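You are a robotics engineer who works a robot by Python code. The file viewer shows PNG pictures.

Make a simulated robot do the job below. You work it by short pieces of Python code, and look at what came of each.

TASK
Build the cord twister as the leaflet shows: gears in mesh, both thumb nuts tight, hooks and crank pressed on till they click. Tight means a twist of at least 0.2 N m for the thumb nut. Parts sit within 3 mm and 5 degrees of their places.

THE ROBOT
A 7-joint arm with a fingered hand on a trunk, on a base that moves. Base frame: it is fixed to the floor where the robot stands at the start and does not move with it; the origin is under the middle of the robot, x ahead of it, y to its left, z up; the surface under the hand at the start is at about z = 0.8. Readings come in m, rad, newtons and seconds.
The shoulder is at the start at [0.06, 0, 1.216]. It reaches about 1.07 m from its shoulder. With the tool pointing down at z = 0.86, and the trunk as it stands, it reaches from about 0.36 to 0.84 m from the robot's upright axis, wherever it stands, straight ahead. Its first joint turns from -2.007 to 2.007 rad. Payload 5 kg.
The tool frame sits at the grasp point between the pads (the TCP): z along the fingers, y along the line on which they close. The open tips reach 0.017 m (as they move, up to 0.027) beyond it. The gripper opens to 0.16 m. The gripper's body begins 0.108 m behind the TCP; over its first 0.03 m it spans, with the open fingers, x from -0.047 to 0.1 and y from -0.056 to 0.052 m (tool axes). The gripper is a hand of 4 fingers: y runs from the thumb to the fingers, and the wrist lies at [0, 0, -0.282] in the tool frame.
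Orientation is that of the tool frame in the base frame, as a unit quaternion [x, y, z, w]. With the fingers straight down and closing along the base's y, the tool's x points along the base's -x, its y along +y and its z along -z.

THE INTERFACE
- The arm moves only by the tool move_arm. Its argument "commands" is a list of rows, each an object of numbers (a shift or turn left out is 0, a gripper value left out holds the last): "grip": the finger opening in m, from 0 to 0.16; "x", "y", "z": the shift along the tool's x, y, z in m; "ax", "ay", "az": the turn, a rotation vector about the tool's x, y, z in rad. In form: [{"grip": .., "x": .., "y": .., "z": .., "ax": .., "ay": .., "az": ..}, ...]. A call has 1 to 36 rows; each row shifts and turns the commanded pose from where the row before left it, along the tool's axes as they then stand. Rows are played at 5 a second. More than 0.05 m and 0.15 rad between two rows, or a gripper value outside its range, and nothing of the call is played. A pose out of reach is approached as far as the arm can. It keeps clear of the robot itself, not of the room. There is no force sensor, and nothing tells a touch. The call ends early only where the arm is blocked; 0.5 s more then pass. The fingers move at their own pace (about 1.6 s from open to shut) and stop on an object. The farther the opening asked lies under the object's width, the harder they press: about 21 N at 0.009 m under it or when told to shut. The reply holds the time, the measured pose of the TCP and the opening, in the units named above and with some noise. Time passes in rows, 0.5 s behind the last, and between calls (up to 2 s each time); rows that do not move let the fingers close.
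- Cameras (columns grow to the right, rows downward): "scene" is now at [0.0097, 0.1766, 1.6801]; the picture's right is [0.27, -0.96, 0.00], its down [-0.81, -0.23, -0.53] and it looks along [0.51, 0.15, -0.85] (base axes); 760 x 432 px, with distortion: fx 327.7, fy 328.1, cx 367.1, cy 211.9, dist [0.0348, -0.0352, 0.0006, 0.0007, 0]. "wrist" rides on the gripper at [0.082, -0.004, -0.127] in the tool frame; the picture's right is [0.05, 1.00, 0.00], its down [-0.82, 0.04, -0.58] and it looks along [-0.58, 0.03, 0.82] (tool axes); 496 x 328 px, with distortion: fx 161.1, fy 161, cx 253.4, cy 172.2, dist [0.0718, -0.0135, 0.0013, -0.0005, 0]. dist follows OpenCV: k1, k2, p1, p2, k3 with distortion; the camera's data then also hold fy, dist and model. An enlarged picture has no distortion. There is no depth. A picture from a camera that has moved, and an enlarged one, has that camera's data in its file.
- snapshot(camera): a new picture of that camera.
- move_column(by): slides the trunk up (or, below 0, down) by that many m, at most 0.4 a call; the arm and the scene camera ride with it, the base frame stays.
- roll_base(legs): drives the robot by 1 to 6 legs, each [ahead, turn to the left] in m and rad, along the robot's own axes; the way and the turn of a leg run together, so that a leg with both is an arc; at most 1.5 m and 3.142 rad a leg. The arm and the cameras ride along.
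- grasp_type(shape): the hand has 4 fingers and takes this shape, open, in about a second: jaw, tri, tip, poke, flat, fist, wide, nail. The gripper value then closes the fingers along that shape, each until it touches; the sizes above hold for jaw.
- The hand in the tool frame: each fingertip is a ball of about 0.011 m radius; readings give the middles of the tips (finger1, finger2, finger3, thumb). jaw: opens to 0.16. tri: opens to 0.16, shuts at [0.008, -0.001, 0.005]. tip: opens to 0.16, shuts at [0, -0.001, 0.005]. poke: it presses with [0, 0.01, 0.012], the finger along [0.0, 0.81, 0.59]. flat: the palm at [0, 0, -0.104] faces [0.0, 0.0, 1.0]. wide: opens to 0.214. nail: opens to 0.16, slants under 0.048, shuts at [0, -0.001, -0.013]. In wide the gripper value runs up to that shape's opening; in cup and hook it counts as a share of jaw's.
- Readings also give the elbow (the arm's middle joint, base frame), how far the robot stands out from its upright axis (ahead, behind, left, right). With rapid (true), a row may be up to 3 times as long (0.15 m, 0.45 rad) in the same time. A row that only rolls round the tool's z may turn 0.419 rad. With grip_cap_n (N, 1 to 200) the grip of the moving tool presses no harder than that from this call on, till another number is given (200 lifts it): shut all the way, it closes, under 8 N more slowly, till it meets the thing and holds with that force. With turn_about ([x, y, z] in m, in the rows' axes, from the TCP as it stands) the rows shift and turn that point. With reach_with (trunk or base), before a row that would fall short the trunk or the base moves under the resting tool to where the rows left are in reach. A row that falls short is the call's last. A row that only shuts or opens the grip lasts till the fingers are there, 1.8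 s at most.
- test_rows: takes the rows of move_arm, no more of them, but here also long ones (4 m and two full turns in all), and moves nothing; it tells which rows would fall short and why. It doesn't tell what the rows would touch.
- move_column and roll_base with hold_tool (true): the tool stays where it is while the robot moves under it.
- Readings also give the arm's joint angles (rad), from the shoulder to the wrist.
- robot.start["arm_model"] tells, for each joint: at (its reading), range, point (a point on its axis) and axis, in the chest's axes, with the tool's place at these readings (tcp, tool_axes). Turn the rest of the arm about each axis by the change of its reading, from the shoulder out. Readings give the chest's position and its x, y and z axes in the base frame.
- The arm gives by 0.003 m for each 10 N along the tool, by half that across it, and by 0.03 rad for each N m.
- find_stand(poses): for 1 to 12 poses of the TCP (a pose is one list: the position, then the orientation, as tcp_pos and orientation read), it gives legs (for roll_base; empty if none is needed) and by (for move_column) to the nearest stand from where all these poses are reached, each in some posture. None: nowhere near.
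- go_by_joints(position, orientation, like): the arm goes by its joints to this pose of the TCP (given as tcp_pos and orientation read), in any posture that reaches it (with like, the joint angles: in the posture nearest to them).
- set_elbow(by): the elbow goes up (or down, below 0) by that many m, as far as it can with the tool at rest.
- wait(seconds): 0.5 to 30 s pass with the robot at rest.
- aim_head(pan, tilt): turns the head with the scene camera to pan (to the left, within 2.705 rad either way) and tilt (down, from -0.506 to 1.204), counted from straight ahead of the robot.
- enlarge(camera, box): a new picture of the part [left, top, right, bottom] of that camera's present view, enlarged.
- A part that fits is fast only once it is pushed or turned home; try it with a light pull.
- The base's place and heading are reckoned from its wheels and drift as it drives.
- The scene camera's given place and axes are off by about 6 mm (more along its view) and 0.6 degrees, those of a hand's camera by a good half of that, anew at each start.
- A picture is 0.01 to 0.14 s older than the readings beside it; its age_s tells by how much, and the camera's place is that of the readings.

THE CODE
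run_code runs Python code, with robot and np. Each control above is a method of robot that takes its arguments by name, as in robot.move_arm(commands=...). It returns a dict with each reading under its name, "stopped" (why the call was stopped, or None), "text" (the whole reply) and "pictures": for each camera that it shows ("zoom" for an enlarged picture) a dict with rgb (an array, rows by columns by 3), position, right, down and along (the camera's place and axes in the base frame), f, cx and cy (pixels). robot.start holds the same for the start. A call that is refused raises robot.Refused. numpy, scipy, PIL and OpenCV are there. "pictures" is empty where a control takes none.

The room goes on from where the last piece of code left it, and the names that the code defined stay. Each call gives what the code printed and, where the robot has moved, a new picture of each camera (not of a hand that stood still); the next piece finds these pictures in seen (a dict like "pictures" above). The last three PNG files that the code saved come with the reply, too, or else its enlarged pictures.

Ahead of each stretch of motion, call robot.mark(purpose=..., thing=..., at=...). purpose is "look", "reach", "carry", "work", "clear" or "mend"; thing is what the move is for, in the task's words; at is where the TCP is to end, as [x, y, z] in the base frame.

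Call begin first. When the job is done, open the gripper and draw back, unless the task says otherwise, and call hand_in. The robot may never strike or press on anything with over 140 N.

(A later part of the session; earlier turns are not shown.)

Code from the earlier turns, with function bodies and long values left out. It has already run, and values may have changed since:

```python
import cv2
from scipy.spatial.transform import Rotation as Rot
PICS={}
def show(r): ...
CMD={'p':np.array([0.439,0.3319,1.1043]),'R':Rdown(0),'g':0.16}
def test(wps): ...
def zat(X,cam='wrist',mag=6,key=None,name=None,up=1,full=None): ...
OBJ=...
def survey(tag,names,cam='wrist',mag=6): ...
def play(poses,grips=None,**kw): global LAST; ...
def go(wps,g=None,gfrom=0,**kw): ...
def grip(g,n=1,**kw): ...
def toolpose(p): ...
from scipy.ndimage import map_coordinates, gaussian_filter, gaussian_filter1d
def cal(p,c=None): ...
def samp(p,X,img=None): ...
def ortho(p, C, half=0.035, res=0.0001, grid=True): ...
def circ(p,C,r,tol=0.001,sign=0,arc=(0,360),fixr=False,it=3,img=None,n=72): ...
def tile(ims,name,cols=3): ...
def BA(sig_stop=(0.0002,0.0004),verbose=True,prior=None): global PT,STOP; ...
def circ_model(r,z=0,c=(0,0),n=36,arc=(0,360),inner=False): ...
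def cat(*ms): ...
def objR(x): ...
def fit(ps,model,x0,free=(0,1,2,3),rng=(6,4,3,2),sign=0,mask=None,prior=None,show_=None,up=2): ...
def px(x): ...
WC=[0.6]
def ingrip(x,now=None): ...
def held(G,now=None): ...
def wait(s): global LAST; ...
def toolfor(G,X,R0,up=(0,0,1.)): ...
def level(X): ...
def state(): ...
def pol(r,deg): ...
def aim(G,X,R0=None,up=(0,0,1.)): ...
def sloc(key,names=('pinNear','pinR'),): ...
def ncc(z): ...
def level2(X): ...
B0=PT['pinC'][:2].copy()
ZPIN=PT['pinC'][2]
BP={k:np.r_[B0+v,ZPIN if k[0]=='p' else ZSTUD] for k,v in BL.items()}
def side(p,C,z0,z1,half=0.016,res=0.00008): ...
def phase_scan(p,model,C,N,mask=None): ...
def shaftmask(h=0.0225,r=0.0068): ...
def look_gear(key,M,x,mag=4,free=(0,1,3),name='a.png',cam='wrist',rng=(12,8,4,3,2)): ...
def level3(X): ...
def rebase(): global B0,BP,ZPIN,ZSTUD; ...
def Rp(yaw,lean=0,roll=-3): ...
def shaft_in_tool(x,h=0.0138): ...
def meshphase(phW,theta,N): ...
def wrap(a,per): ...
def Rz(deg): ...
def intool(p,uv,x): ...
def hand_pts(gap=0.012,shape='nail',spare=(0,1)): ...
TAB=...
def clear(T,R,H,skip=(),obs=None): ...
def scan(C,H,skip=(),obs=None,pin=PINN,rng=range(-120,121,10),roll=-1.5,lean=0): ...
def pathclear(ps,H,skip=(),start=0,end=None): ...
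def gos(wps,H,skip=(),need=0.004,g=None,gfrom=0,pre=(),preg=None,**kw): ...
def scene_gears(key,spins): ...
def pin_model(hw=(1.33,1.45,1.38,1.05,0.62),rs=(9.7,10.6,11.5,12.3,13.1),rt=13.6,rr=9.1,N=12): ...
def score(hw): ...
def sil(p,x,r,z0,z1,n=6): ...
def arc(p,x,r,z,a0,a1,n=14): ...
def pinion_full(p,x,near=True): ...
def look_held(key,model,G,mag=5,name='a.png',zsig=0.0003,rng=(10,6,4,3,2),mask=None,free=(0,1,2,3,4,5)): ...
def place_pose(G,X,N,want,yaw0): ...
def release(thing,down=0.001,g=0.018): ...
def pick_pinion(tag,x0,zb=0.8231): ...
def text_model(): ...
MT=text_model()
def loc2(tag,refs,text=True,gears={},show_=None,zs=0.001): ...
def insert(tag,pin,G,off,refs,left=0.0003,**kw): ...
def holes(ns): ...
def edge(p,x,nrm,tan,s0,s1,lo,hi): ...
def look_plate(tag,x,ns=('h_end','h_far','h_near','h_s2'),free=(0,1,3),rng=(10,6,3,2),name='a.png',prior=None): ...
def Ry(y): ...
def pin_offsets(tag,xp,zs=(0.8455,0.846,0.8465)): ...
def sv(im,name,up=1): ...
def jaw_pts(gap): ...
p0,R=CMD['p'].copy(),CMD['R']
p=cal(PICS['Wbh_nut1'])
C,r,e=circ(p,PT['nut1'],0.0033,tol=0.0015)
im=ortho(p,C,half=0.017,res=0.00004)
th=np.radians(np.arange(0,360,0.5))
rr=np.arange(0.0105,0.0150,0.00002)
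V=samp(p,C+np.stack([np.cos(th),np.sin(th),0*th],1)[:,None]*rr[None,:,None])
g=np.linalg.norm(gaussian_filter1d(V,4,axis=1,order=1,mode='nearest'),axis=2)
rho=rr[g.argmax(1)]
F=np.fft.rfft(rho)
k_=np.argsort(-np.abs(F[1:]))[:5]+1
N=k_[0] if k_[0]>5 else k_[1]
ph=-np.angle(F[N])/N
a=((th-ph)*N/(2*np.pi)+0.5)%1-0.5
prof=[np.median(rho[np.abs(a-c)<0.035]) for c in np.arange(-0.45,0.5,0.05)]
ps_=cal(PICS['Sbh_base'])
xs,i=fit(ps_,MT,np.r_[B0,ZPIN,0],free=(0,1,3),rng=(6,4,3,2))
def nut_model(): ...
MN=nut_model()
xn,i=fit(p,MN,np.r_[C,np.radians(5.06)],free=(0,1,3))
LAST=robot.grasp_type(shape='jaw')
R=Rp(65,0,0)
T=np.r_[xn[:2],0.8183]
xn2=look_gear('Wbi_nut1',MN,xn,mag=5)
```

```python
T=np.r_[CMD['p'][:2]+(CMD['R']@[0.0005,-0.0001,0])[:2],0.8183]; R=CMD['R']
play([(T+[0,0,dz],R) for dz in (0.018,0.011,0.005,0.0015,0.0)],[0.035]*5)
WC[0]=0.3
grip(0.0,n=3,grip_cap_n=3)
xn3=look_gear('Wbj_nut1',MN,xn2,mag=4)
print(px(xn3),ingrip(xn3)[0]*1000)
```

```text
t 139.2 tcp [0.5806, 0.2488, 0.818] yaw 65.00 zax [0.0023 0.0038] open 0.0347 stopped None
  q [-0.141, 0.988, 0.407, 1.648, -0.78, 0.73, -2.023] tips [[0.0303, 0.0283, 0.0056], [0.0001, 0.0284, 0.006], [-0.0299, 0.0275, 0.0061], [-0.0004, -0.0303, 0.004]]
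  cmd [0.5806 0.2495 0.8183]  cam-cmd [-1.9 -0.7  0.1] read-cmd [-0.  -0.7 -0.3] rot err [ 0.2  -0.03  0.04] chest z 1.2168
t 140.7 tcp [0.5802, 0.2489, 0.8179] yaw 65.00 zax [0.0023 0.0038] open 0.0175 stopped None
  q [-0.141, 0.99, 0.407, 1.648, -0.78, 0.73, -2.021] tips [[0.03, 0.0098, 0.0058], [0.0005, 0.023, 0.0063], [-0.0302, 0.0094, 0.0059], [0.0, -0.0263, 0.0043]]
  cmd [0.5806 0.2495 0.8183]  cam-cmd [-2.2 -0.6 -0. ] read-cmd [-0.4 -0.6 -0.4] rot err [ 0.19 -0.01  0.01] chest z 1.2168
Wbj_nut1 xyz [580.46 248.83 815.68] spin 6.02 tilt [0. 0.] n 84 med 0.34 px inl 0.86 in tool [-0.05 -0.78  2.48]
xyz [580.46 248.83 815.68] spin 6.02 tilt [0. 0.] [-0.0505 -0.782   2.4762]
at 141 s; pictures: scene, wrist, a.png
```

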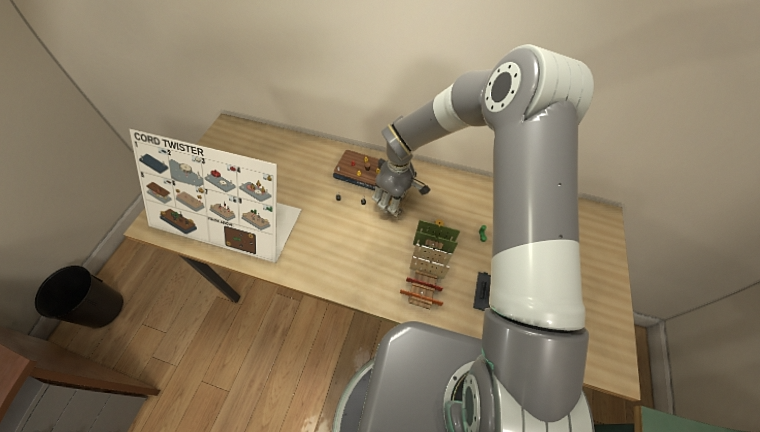

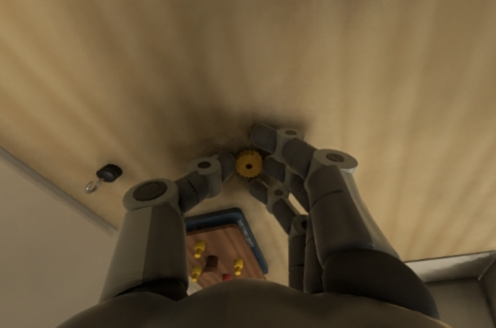

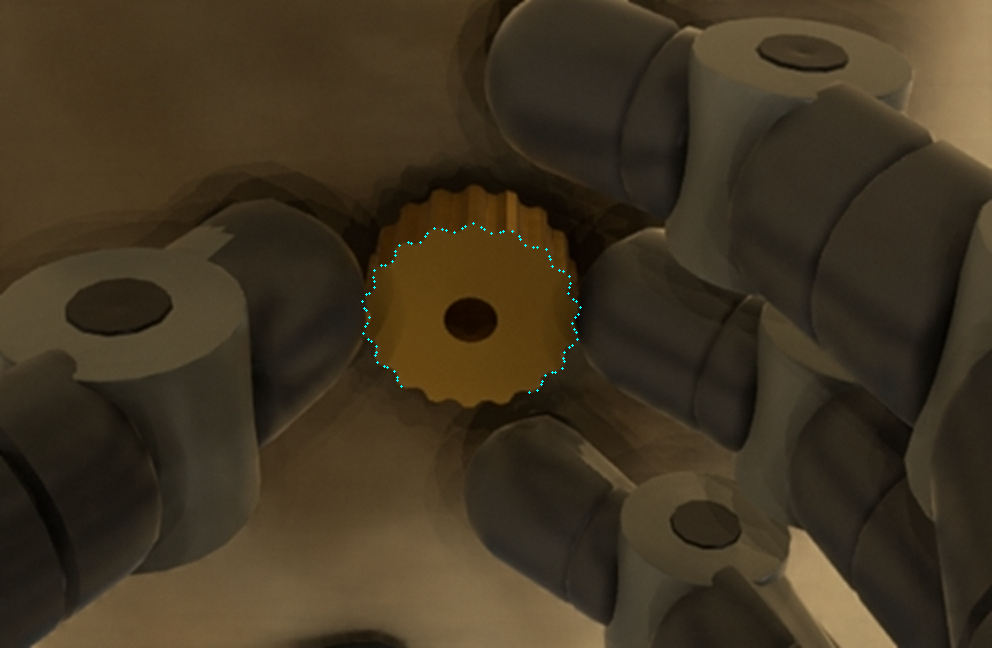

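```python
GN=ingrip(xn3)
robot.mark(purpose='carry',thing='thumb nut',at=[0.652,0.453,0.86])
p0,R=CMD['p'].copy(),CMD['R']; WC[0]=0.5
play([(p0+[0,0,dz],R) for dz in (0.002,0.007,0.015,0.024)])
xh=look_held('Wbk_nut1',MN,GN,zsig=0.001); print(px(held(GN)))
```

```text
t 142.0 tcp [0.5811, 0.2488, 0.8415] yaw 65.00 zax [0.0023 0.0038] open 0.0164 stopped None
  q [-0.129, 0.944, 0.426, 1.663, -0.771, 0.764, -2.044] tips [[0.0297, 0.009, 0.0055], [0.0005, 0.023, 0.0063], [-0.0294, 0.008, 0.0053], [-0.0005, -0.0232, 0.0029]]
  cmd [0.5806 0.2495 0.8423]  cam-cmd [-1.4 -1.8 -0.1] read-cmd [ 0.5 -0.7 -0.8] rot err [ 0.17 -0.06  0.08] chest z 1.2167
Wbk_nut1 xyz [581.05 249.7  837.98] spin 6.71 tilt [-1.9  -0.34] n 130 med 0.11 px inl 0.91 in tool [-0.97 -0.24  4.09]
xyz [581.15 248.63 839.6 ] spin 6.06 tilt [-0.05 -0.  ]
at 142 s; pictures: scene, wrist, a.png
```

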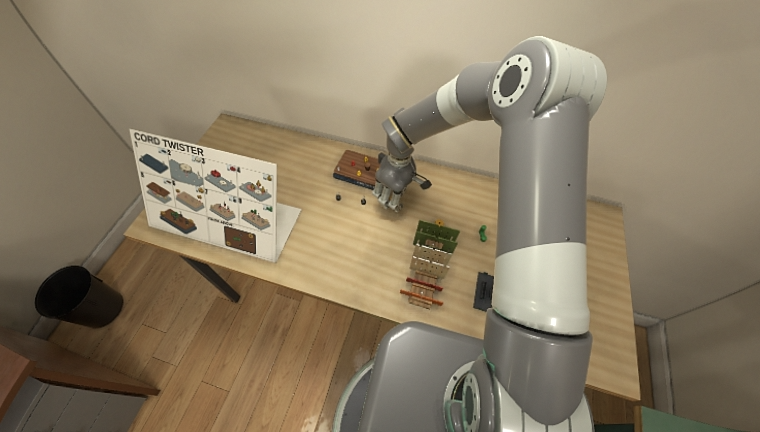

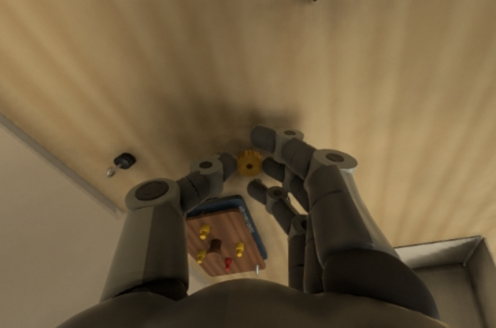

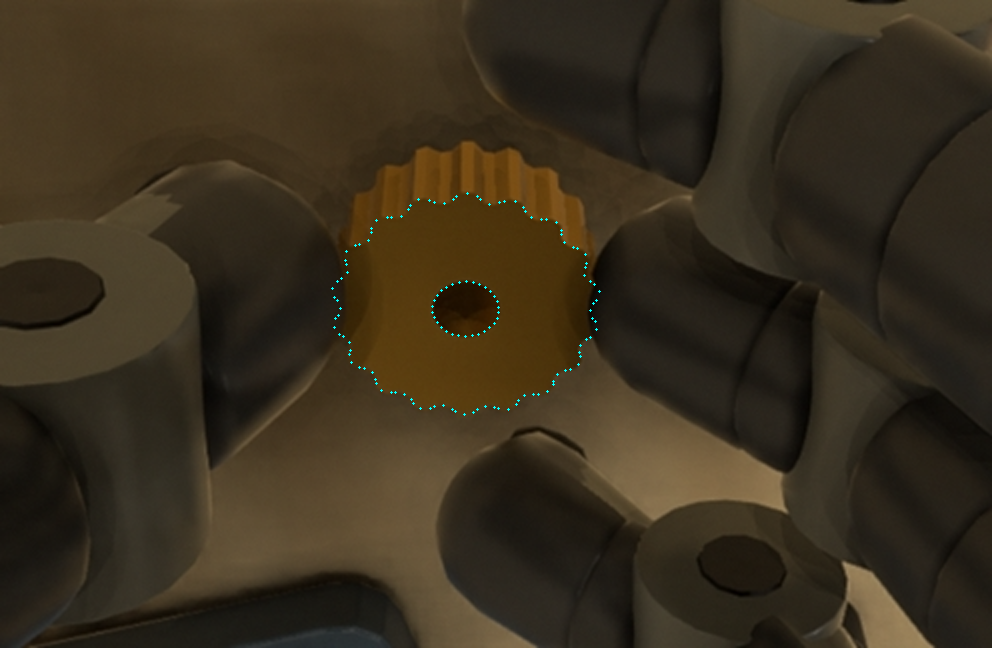

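```python
for k,x0 in (('Wbi_nut1',xn2),('Wbj_nut1',xn3),('Wbk_nut1',xh)):
    p=cal(PICS[k]); x,i=fit(p,MN,x0,free=(0,1,2,3,4,5),rng=(4,3,2)); t,R=toolpose(PICS[k]); print(k,px(x),i,(ingrip(x,(t,R))[0]*1000).round(2))
wait(1.0)
xh2=look_held('Wbl_nut1',MN,ingrip(xh),zsig=0.003,name=None)
```

```text
Wbi_nut1 xyz [580.49 249.45 815.53] spin 4.97 tilt [-0.49  0.07] n 137 med 0.08 px inl 0.99 [ 0.59 -0.27 26.73]
Wbj_nut1 xyz [580.61 249.07 815.21] spin 5.92 tilt [-0.45  0.08] n 136 med 0.11 px inl 0.89 [-0.33 -0.82  2.95]
Wbk_nut1 xyz [581.07 249.74 837.91] spin 6.71 tilt [-1.86 -0.37] n 130 med 0.11 px inl 0.91 [-1.02 -0.24  4.17]
t 143.0 tcp [0.5813, 0.2489, 0.8414] yaw 65.00 zax [0.0023 0.0038] open 0.0164 stopped None
  q [-0.129, 0.944, 0.426, 1.663, -0.771, 0.764, -2.044] tips [[0.0297, 0.009, 0.0055], [0.0005, 0.023, 0.0063], [-0.0294, 0.008, 0.0053], [-0.0005, -0.0232, 0.0029]]
  cmd [0.5806 0.2495 0.8423]  cam-cmd [-1.3 -1.7 -0.2] read-cmd [ 0.7 -0.6 -0.9] rot err [ 0.16 -0.06  0.1 ] chest z 1.2167
Wbl_nut1 xyz [581.07 249.61 838.13] spin 6.68 tilt [-2.01 -0.27] n 130 med 0.13 px inl 0.88 in tool [-0.84 -0.26  3.89]
at 143 s; pictures: scene, wrist, 740_zoom.png
```

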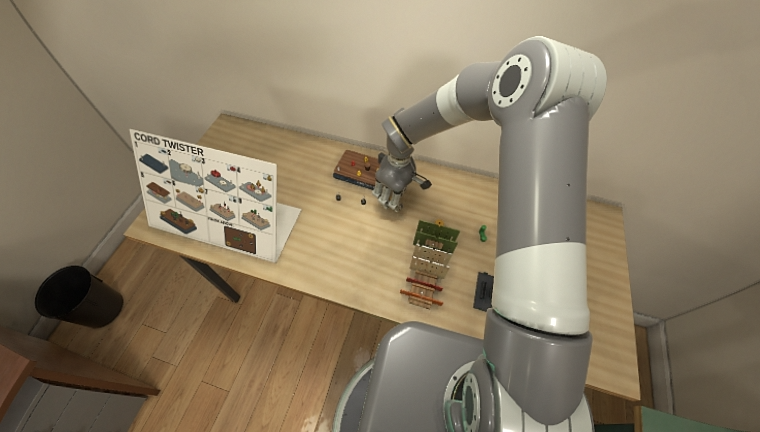

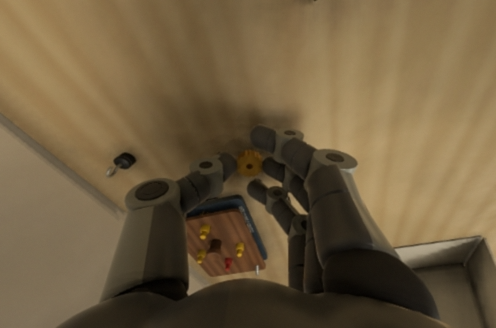

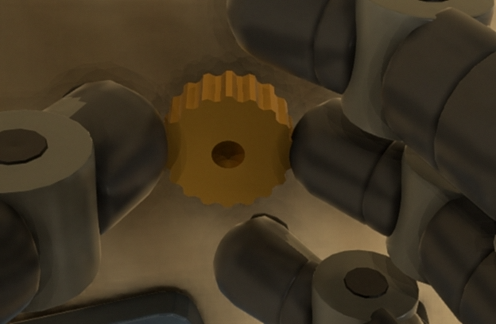

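```python
xg=xh2.copy(); xg[4]+=np.radians(0.45)
GN=ingrip(xg); GN=(GN[0]+np.array([0.0002,0,-0.0003]),GN[1]); print(GN[0])
S1=BP['stud1'][:2]; S2=BP['stud2'][:2]
TAB.pop('nut1')
T,R=toolfor(GN,np.r_[S1,0.844+0.0144+0.031],Rp(100,0,0))
print(test([(T,R)]))
gos([(CMD['p']+[0.005,0.012,0.035],Rp(70,0,0),0.025),(T+[-0.02,-0.05,0.004],Rp(93,0,0),0.04),(T,R,0.025)],jaw_pts(0.027))
ims=[]; d=loc2('bm',['stud1'],text=False,zs=0.0003,show_=ims)
xh=look_held('Wbm_nut1',MN,GN,zsig=0.0001,name='b.png')
tile(ims,'a.png',1)
zb=zat(OBJ['base'],cam='scene',key='Sbm_base',name='c.png',up=1.5); print(LAST["joints allow a turn about the tool's z of"])
```

```text
[-0.0006 -0.0003  0.0036]
every row is in reach
fingertips at the last pose, as now bent (base frame): [[0.648, 0.421, 0.887], [0.629, 0.448, 0.887], [0.639, 0.48, 0.888], [0.675, 0.456, 0.889]]
clearance 28.1 mm to hook2 at row 2 of 9
t 145.3 tcp [0.6515, 0.4517, 0.8932] yaw 99.67 zax [-0.0216  0.0209] open 0.0166 stopped None
  q [-0.435, 1.267, 0.531, 0.82, -0.911, 1.374, -2.862] tips [[0.0297, 0.009, 0.0055], [0.0005, 0.023, 0.0063], [-0.0294, 0.008, 0.0053], [-0.0005, -0.0232, 0.0029]]
  cmd [0.6519 0.4521 0.893 ]  cam-cmd [-0.  -2.1  0.7] read-cmd [-0.4 -0.4  0.2] rot err [-0.17  0.07 -0.22] chest z 1.2168
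base seen shifted by mm [-0.0038  1.5337  0.0091] n 22 med 0.57 px inl 0.64
Wbm_nut1 xyz [651.85 452.58 889.13] spin 41.46 tilt [-0.8  -0.17] n 129 med 0.12 px inl 0.98 in tool [-0.98 -0.32  4.09]
[6.283, -0.175]
at 145 s; pictures: scene, wrist, b.png, a.png, c.png
```

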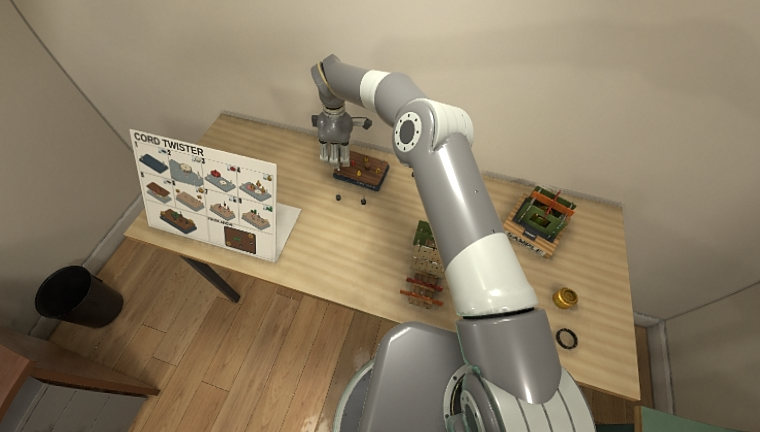

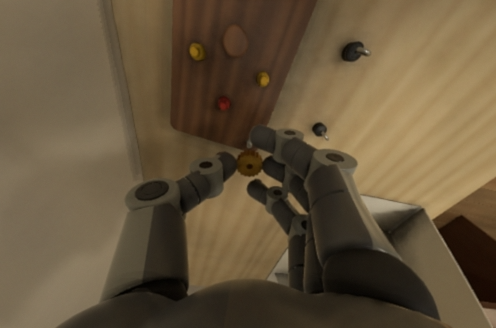

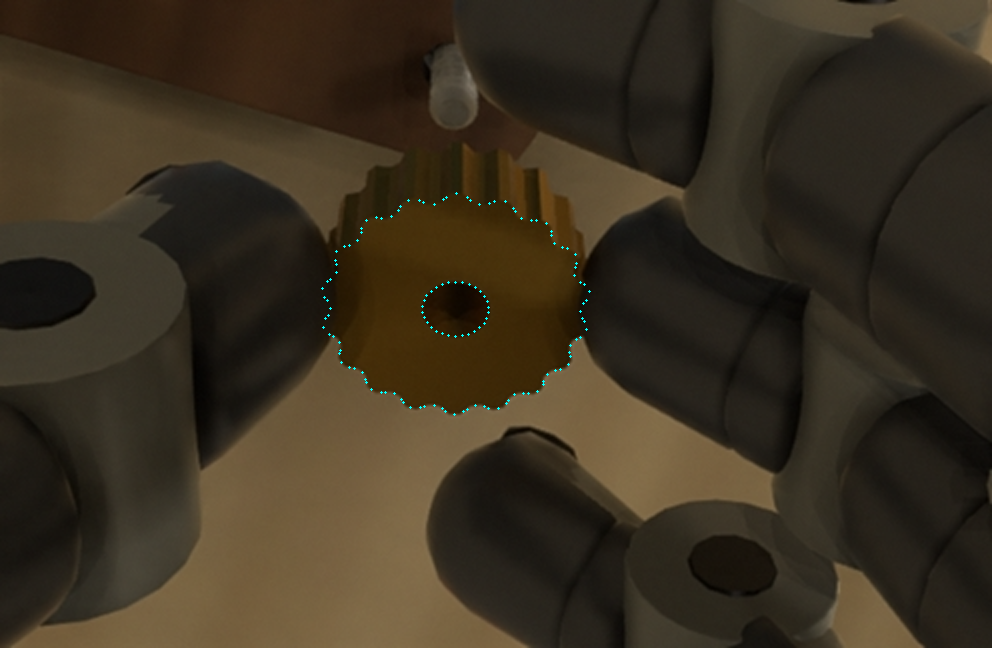

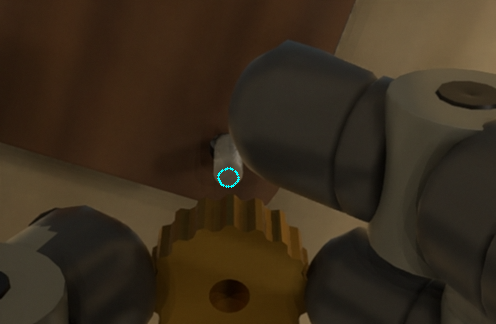

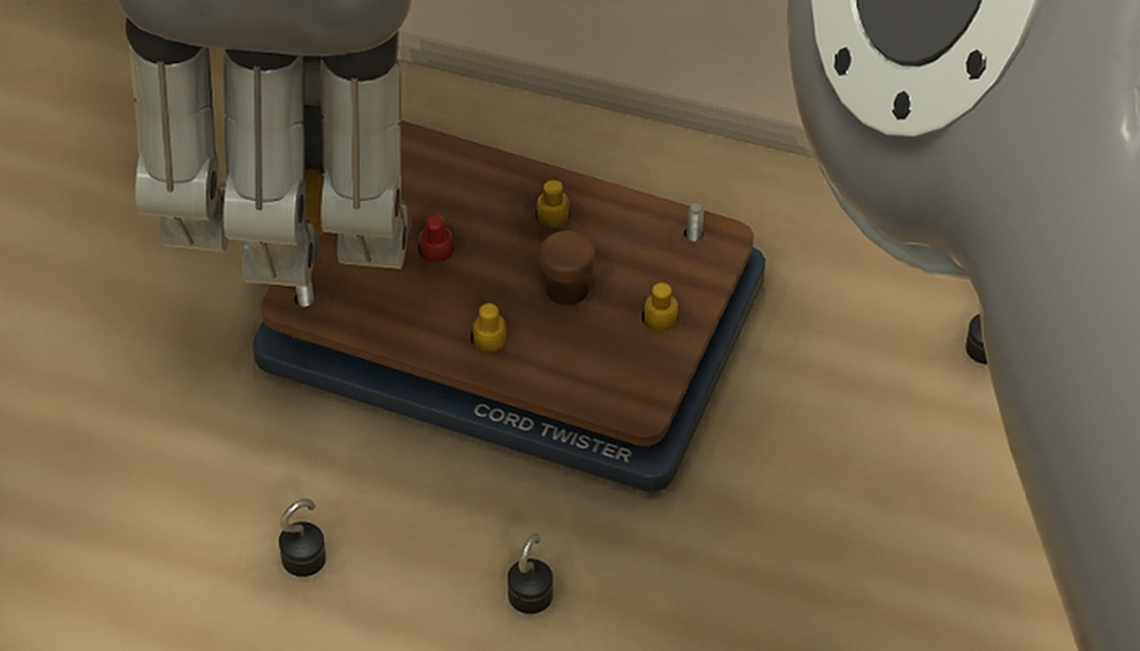

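```python
ZPL=0.8298
def featm(n):
    c=np.r_[BP[n][:2],0]
    def m(p,x):
        y=np.r_[x[:3]+c-np.r_[B0,0],0,0,0]; y[2]=x[2]
        off=np.r_[c[:2]-B0,0]
        o=np.array(p['position'])-np.r_[y[:2],0.845]; steep=np.hypot(*o[:2])/o[2]
        if n.startswith('stud'): M=cat(arc(p,y,0.00295,0.844-0.001-ZPIN,100,260,12),sil(p,y,0.0029,0.835-ZPIN,0.842-ZPIN,4))
        else: M=cat(arc(p,y,0.0034,0.8455-ZPIN-0.0002,95,265,12),sil(p,y,0.006,0.832-ZPIN,0.837-ZPIN,3),arc(p,y,0.0059,0.8373-ZPIN,95,120,3),arc(p,y,0.0059,0.8373-ZPIN,243,268,3))
        return M[0]+off,M[1]
    return m
def loc3(tag,refs,new=True,name='a.png',zs=0.0004,each=False):
    full=robot.snapshot(camera='wrist')['pictures']['wrist'] if new else None; ps=[];ms={};ims=[]
    for n in refs:
        z=zat(np.r_[BP[n][:2],0.84],key='W%s_%s'%(tag,n),full=full) if new else PICS['W%s_%s'%(tag,n)]
        if z is None: continue
        p=cal(z); ps.append(p); ms[id(p)]=featm(n)
        if each:
            x,i=fit(p,ms[id(p)],np.r_[B0,ZPIN,0],free=(0,1),rng=(9,6,4,3,2)); print('  ',n,((x[:2]-B0)*1000).round(2),i)
    x,i=fit(ps,lambda p,x:ms[id(p)](p,x),np.r_[B0,ZPIN,0],free=(0,1,2),rng=(9,6,4,3,2),prior=lambda x:[(x[2]-ZPIN)/zs],show_=ims,up=1.4)
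    d=x[:3]-np.r_[B0,ZPIN]; print('base seen shifted by mm',(d*1000).round(2),i)
    if name: tile([np.clip(i*1.5,0,255).astype(np.uint8) for i in ims],name,2)
    return d
d=loc3('bm',['stud1','pinR','pinNear','pinFar'],each=True)
```

```text
stud1 [0.15 1.19] n 20 med 0.19 px inl 0.90
   pinR [0.04 1.45] n 22 med 0.12 px inl 0.95
   pinNear [-0.07  1.32] n 23 med 0.21 px inl 0.96
   pinFar [0.1  1.24] n 22 med 0.24 px inl 0.82
base seen shifted by mm [0.   1.24 0.31] n 89 med 0.37 px inl 0.74
at 145 s; pictures: a.png
```

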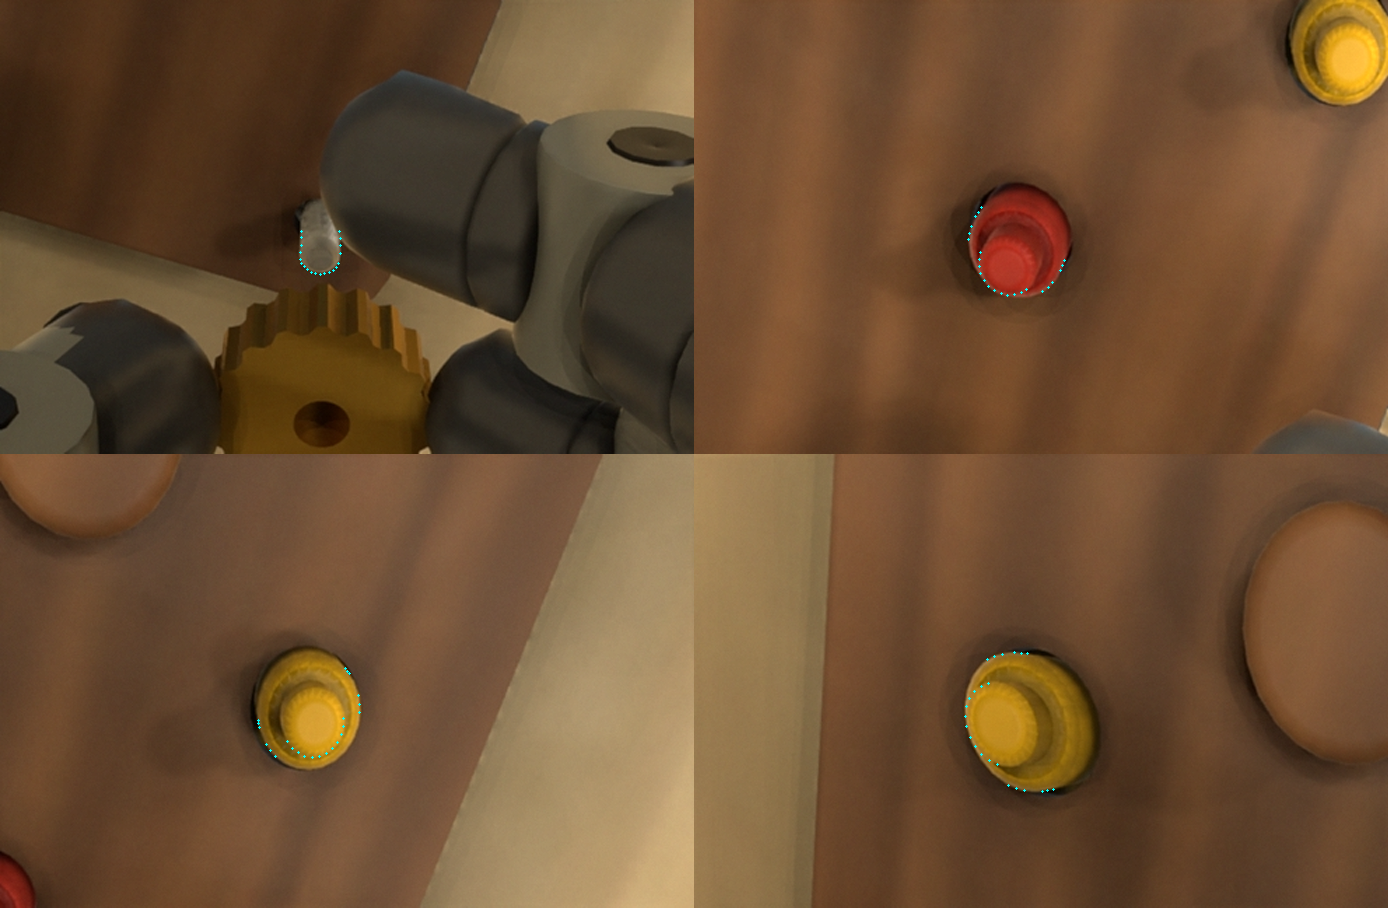

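```python
def nut_vs(tag,S,refs,G,zb=0.0004):
    d=loc3(tag,refs)
    x0=held(G); z=zat(x0[:3],key='W%s_nut'%tag,mag=5); p=cal(z); ims=[]
    x,i=fit(p,MN,x0,free=(0,1,2,3,4,5),rng=(10,6,4,3,2),show_=ims); tile(ims,'b.png',1)
    v=x[:3]-np.array(p['position']); x[:3]+=v/v[2]*zb
    print('nut',px(x),i,'in tool',(ingrip(x)[0]*1000).round(2))
    bot=x[:3]-objR(x)[:,2]*0.0144; o=x[:3]-d-np.r_[S,0.8442]
    print('nut top off seat mm',(o*1000).round(2))
    return x,o,d
p0=CMD['p']+[0.00015,0.0016,0]; R=Rot.from_rotvec(np.radians([0.3,0,0])).as_matrix()@CMD['R']
play([(p0-[0,0,dz],R) for dz in (0.004,0.012,0.020,0.026,0.029)])
x,o,d=nut_vs('bn',S1,['pinR','pinNear','pinFar'],GN)
```

```text
t 147.4 tcp [0.6526, 0.4541, 0.8643] yaw 100.24 zax [-0.0238  0.0277] open 0.0166 stopped None
  q [-0.44, 1.316, 0.531, 0.796, -0.906, 1.337, -2.862] tips [[0.0297, 0.009, 0.0055], [0.0005, 0.023, 0.0063], [-0.0294, 0.008, 0.0053], [-0.0005, -0.0232, 0.0029]]
  cmd [0.652  0.4537 0.864 ]  cam-cmd [-0.3 -0.5  0.2] read-cmd [0.6 0.4 0.3] rot err [0.06 0.17 0.25] chest z 1.2167
base seen shifted by mm [ 0.11  0.28 -0.15] n 68 med 0.19 px inl 0.93
nut xyz [652.21 454.6  860.33] spin 42.08 tilt [-0.34 -0.12] n 132 med 0.11 px inl 0.98 in tool [-0.77 -0.31  3.79]
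nut top off seat mm [ 0.12  1.49 16.29]
at 147 s; pictures: scene, wrist, a.png, b.png
```

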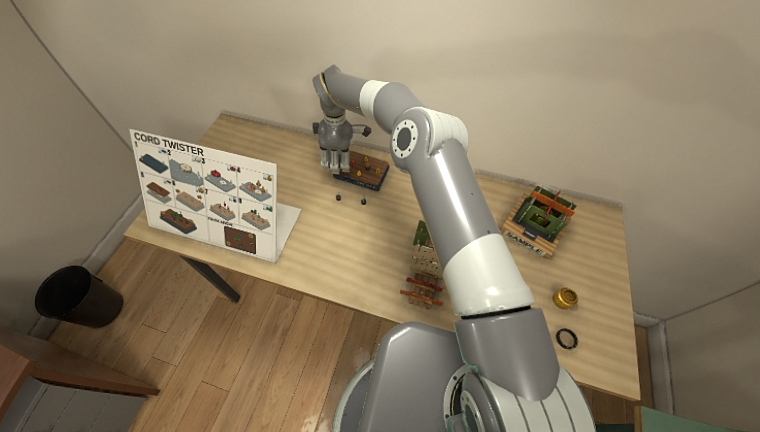

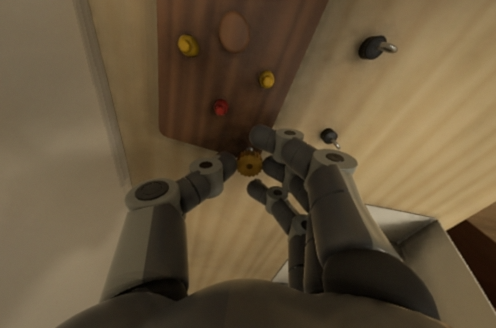

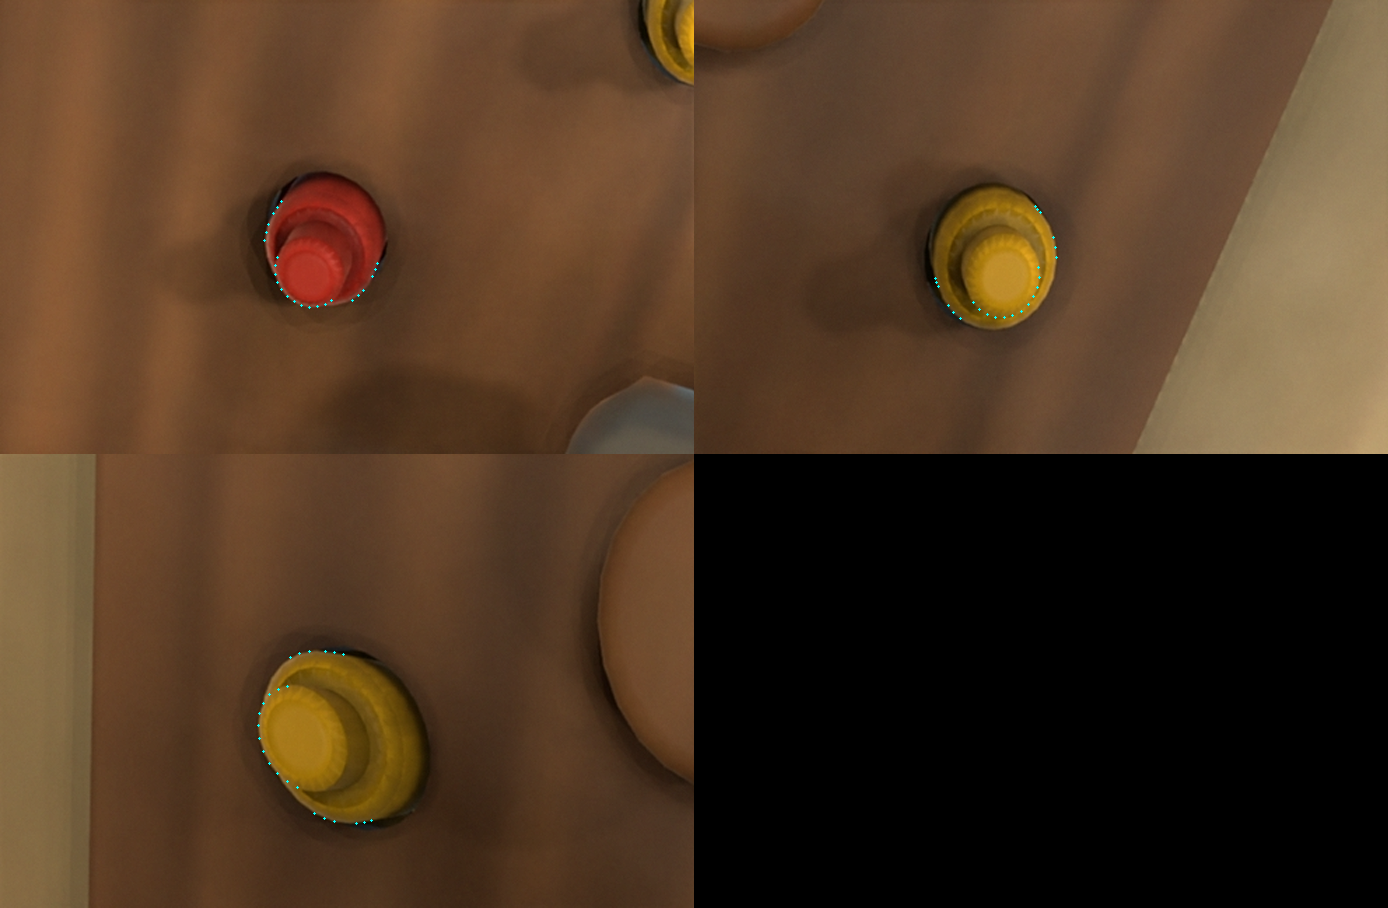

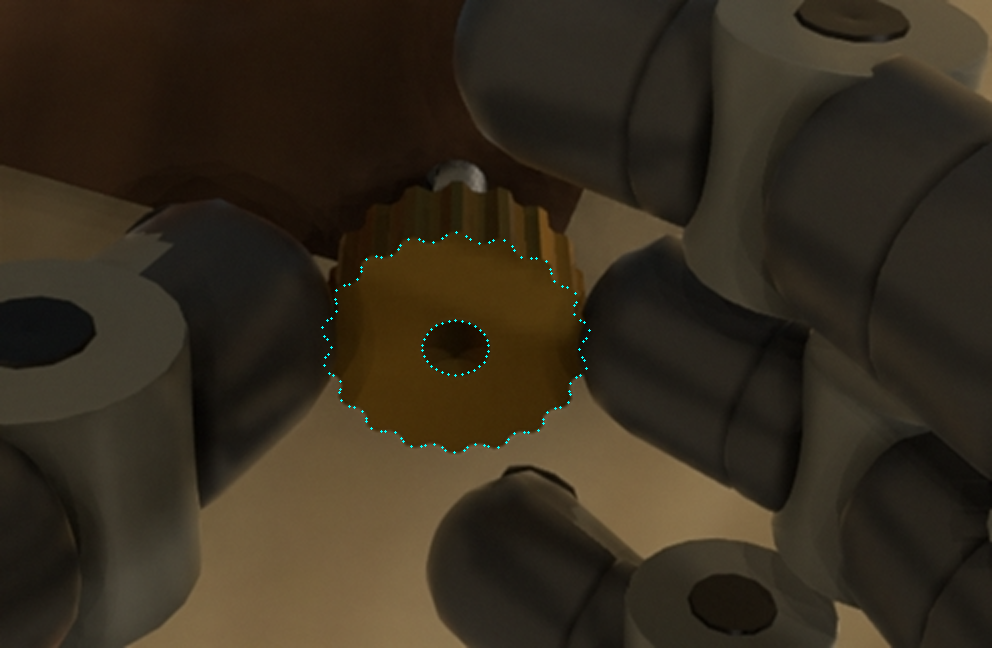

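```python
GN=ingrip(x)
p0=CMD['p']+[-0.0001,-0.0012,0]; R=CMD['R']
play([(p0-[0,0,dz],R) for dz in (0.0004,0.0015)])
x,o,d=nut_vs('bo',S1,['pinR','pinNear','pinFar'],GN)
if np.hypot(*o[:2])<0.0006:
    p0=CMD['p']-np.r_[0.6*o[:2],0]; WC[0]=0.3
    play([(p0-[0,0,dz],R) for dz in (0.001,0.002,0.003,0.004)])
    x,o,d=nut_vs('bp',S1,['pinR','pinNear','pinFar'],GN)
```

```text
t 148.2 tcp [0.6525, 0.4526, 0.8637] yaw 100.24 zax [-0.0238  0.0277] open 0.0166 stopped None
  q [-0.436, 1.314, 0.531, 0.803, -0.906, 1.332, -2.861] tips [[0.0297, 0.009, 0.0055], [0.0005, 0.023, 0.0063], [-0.0294, 0.008, 0.0053], [-0.0005, -0.0232, 0.0029]]
  cmd [0.6519 0.4525 0.8625]  cam-cmd [-1.  -0.   0.7] read-cmd [0.6 0.1 1.2] rot err [0.06 0.24 0.16] chest z 1.2167
base seen shifted by mm [ 0.1   0.35 -0.13] n 67 med 0.22 px inl 0.99
nut xyz [651.91 453.46 859.12] spin 42.03 tilt [-0.28 -0.08] n 132 med 0.08 px inl 0.97 in tool [-0.81 -0.3   3.86]
nut top off seat mm [-0.16  0.27 15.05]
t 149.1 tcp [0.6505, 0.4526, 0.859] yaw 100.24 zax [-0.0238  0.0277] open 0.0166 stopped None
  q [-0.438, 1.321, 0.531, 0.798, -0.906, 1.326, -2.861] tips [[0.0297, 0.009, 0.0055], [0.0005, 0.023, 0.0063], [-0.0294, 0.008, 0.0053], [-0.0005, -0.0232, 0.0029]]
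  cmd [0.652  0.4523 0.8585]  cam-cmd [-0.1 -1.9  0.5] read-cmd [-1.5  0.3  0.5] rot err [-0.02  0.25  0.2 ] chest z 1.2167
base seen shifted by mm [-0.87  0.23 -0.28] n 66 med 0.24 px inl 0.94
nut xyz [651.59 452.64 855.15] spin 42.08 tilt [-0.4  -0.02] n 129 med 0.09 px inl 0.98 in tool [-0.72 -0.33  3.7 ]
nut top off seat mm [ 0.49 -0.43 11.23]
at 149 s; pictures: scene, wrist, a.png, b.png
```

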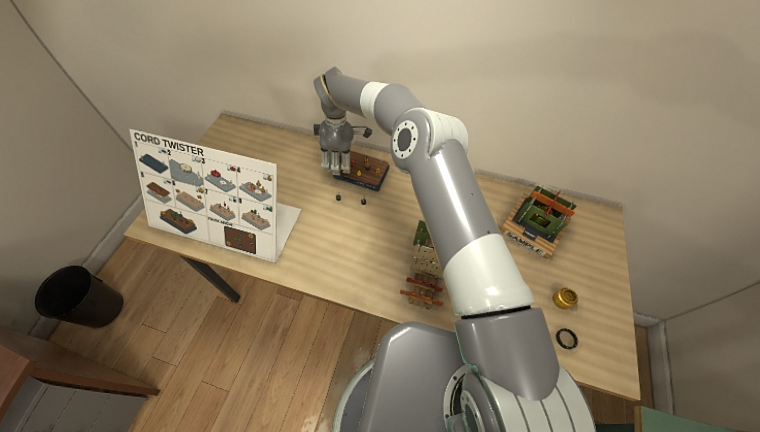

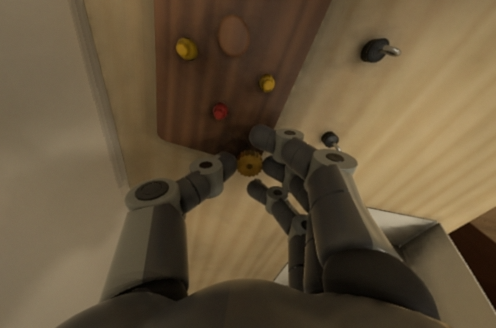

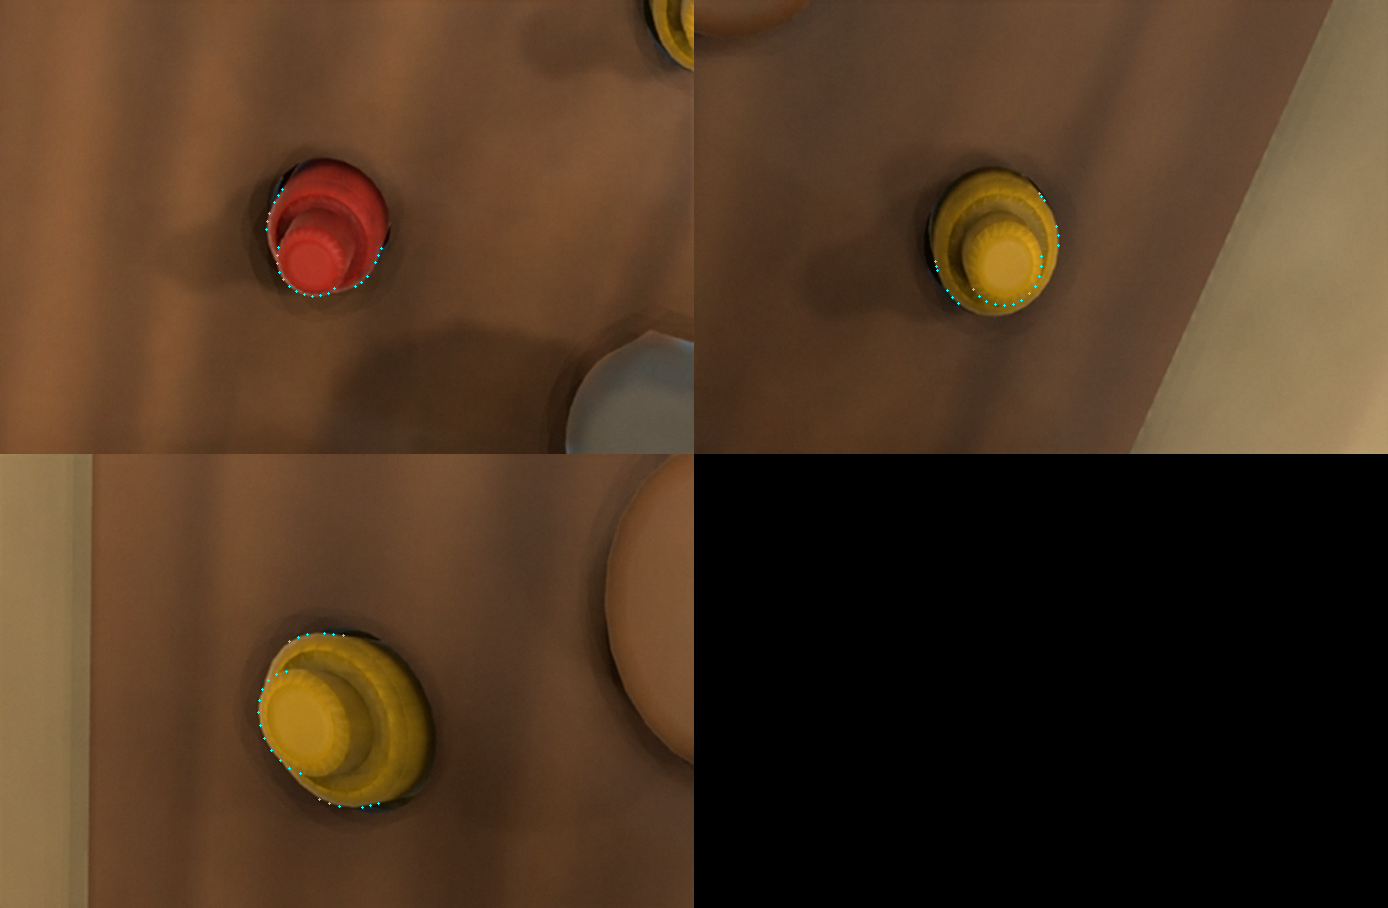

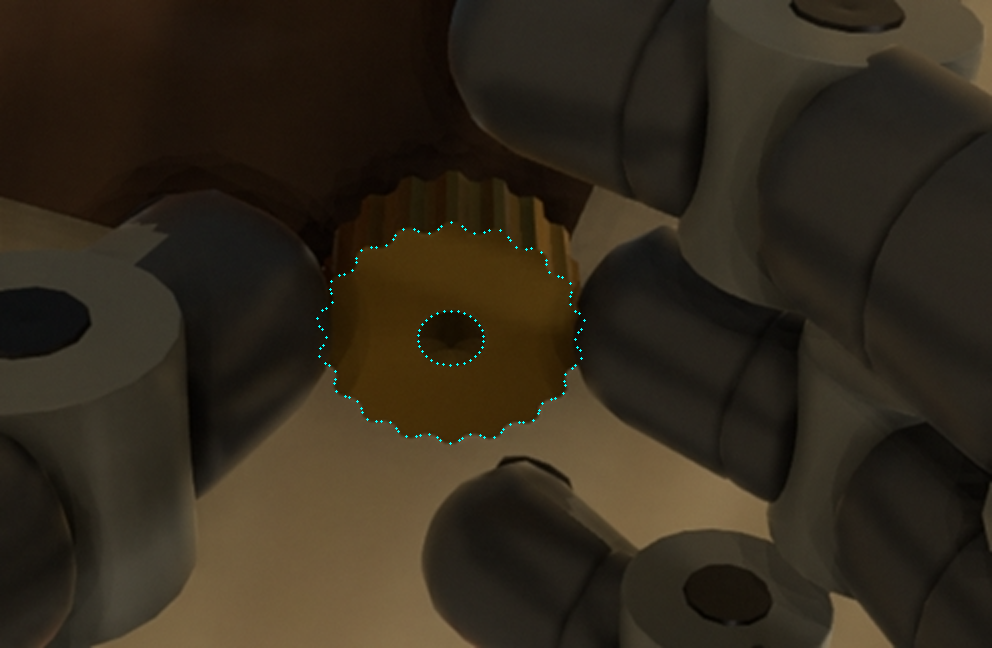

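```python
for tag in ('bq','br'):
    p0=CMD['p']-np.r_[0.4*o[:2],0]; o0=o
    play([(p0-[0,0,dz],R) for dz in (0.001,0.002,0.003)])
    x,o,d=nut_vs(tag,S1,['pinR','pinNear','pinFar'],GN)
    if o0[2]-o[2]<0.0022: break
```

```text
t 149.9 tcp [0.6509, 0.4516, 0.8558] yaw 100.24 zax [-0.0238  0.0277] open 0.0166 stopped None
  q [-0.438, 1.326, 0.529, 0.798, -0.904, 1.321, -2.857] tips [[0.0297, 0.009, 0.0055], [0.0005, 0.023, 0.0063], [-0.0294, 0.008, 0.0053], [-0.0005, -0.0232, 0.0029]]
  cmd [0.6519 0.4525 0.8555]  cam-cmd [-0.5 -1.2 -0.3] read-cmd [-1.  -0.9  0.3] rot err [0.02 0.23 0.16] chest z 1.2167
base seen shifted by mm [-0.54 -0.01 -0.46] n 67 med 0.24 px inl 0.90
nut xyz [651.45 452.67 851.76] spin 42.02 tilt [-0.38  0.01] n 130 med 0.12 px inl 0.96 in tool [-0.77 -0.31  3.76]
nut top off seat mm [ 0.02 -0.16  8.01]
t 150.9 tcp [0.6526, 0.4516, 0.8532] yaw 100.24 zax [-0.0238  0.0277] open 0.0166 stopped None
  q [-0.44, 1.333, 0.529, 0.792, -0.904, 1.319, -2.857] tips [[0.0297, 0.009, 0.0055], [0.0005, 0.023, 0.0063], [-0.0294, 0.008, 0.0053], [-0.0005, -0.0232, 0.0029]]
  cmd [0.6518 0.4526 0.8525]  cam-cmd [-0.5 -0.2 -0.6] read-cmd [ 0.8 -1.   0.7] rot err [0.09 0.15 0.23] chest z 1.2167
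base seen shifted by mm [-0.1  -0.03 -0.19] n 68 med 0.22 px inl 0.91
nut xyz [652.1  452.26 848.15] spin 43.42 tilt [-0.1 -0. ] n 128 med 0.10 px inl 0.98 in tool [ 0.07 -0.25  4.37]
nut top off seat mm [ 0.22 -0.54  4.14]
at 151 s; pictures: scene, wrist, a.png, b.png
```

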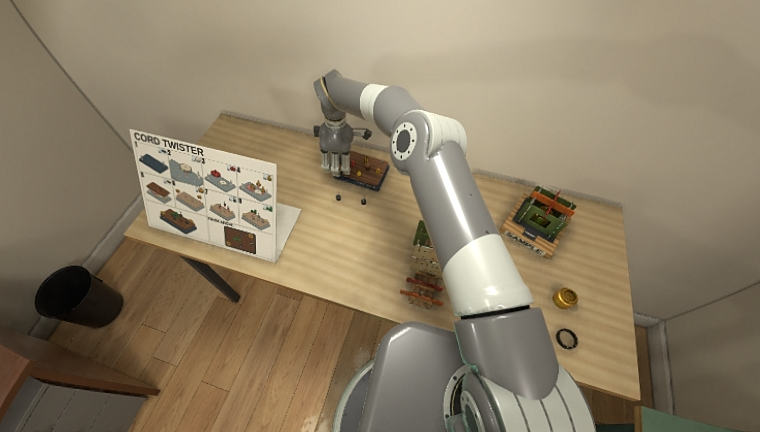

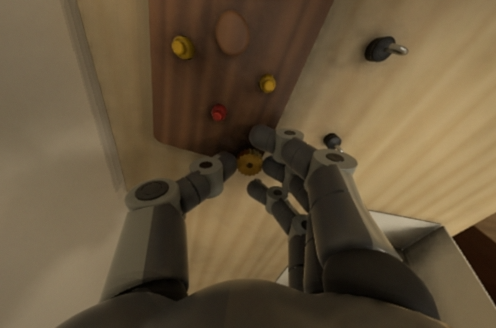

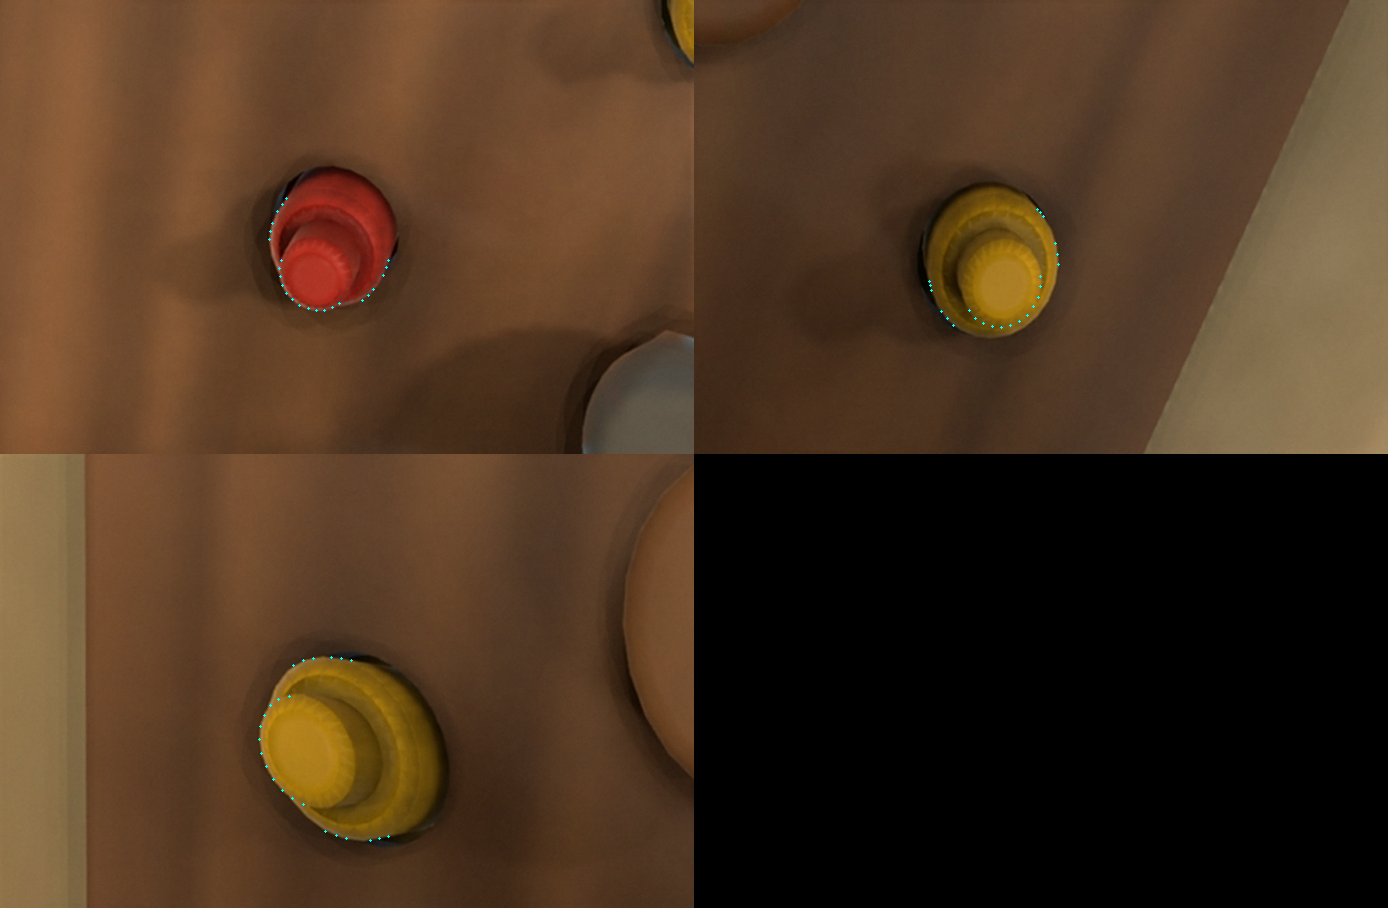

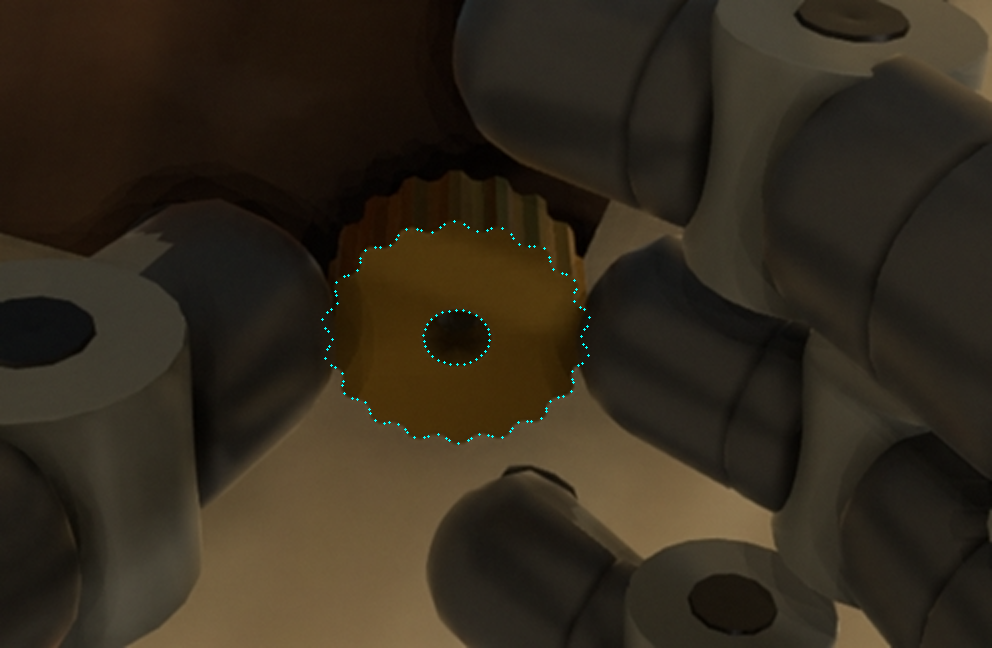

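```python
p0=CMD['p']+[0,-0.0003,0]
play([(p0-[0,0,dz],R) for dz in (0.001,0.0022)])
x,o,d=nut_vs('bs',S1,['pinR','pinNear','pinFar'],GN)
```

```text
t 151.6 tcp [0.652, 0.4533, 0.8522] yaw 100.31 zax [-0.021   0.0279] open 0.0166 stopped None
  q [-0.44, 1.335, 0.529, 0.792, -0.904, 1.318, -2.857] tips [[0.0297, 0.009, 0.0055], [-0.0001, 0.022, 0.0055], [-0.0294, 0.008, 0.0053], [-0.0005, -0.0232, 0.0029]]
  cmd [0.6518 0.4523 0.8503]  cam-cmd [ 0.  -0.4  1.4] read-cmd [0.2 1.  1.9] rot err [0.12 0.2  0.22] chest z 1.2168
base seen shifted by mm [ 0.14  0.37 -0.37] n 70 med 0.20 px inl 0.89
nut xyz [652.26 452.73 847.81] spin 43.45 tilt [-0.01  0.02] n 129 med 0.10 px inl 0.95 in tool [-0.06 -0.45  3.62]
nut top off seat mm [ 0.15 -0.48  3.98]
at 152 s; pictures: scene, wrist, a.png, b.png
```

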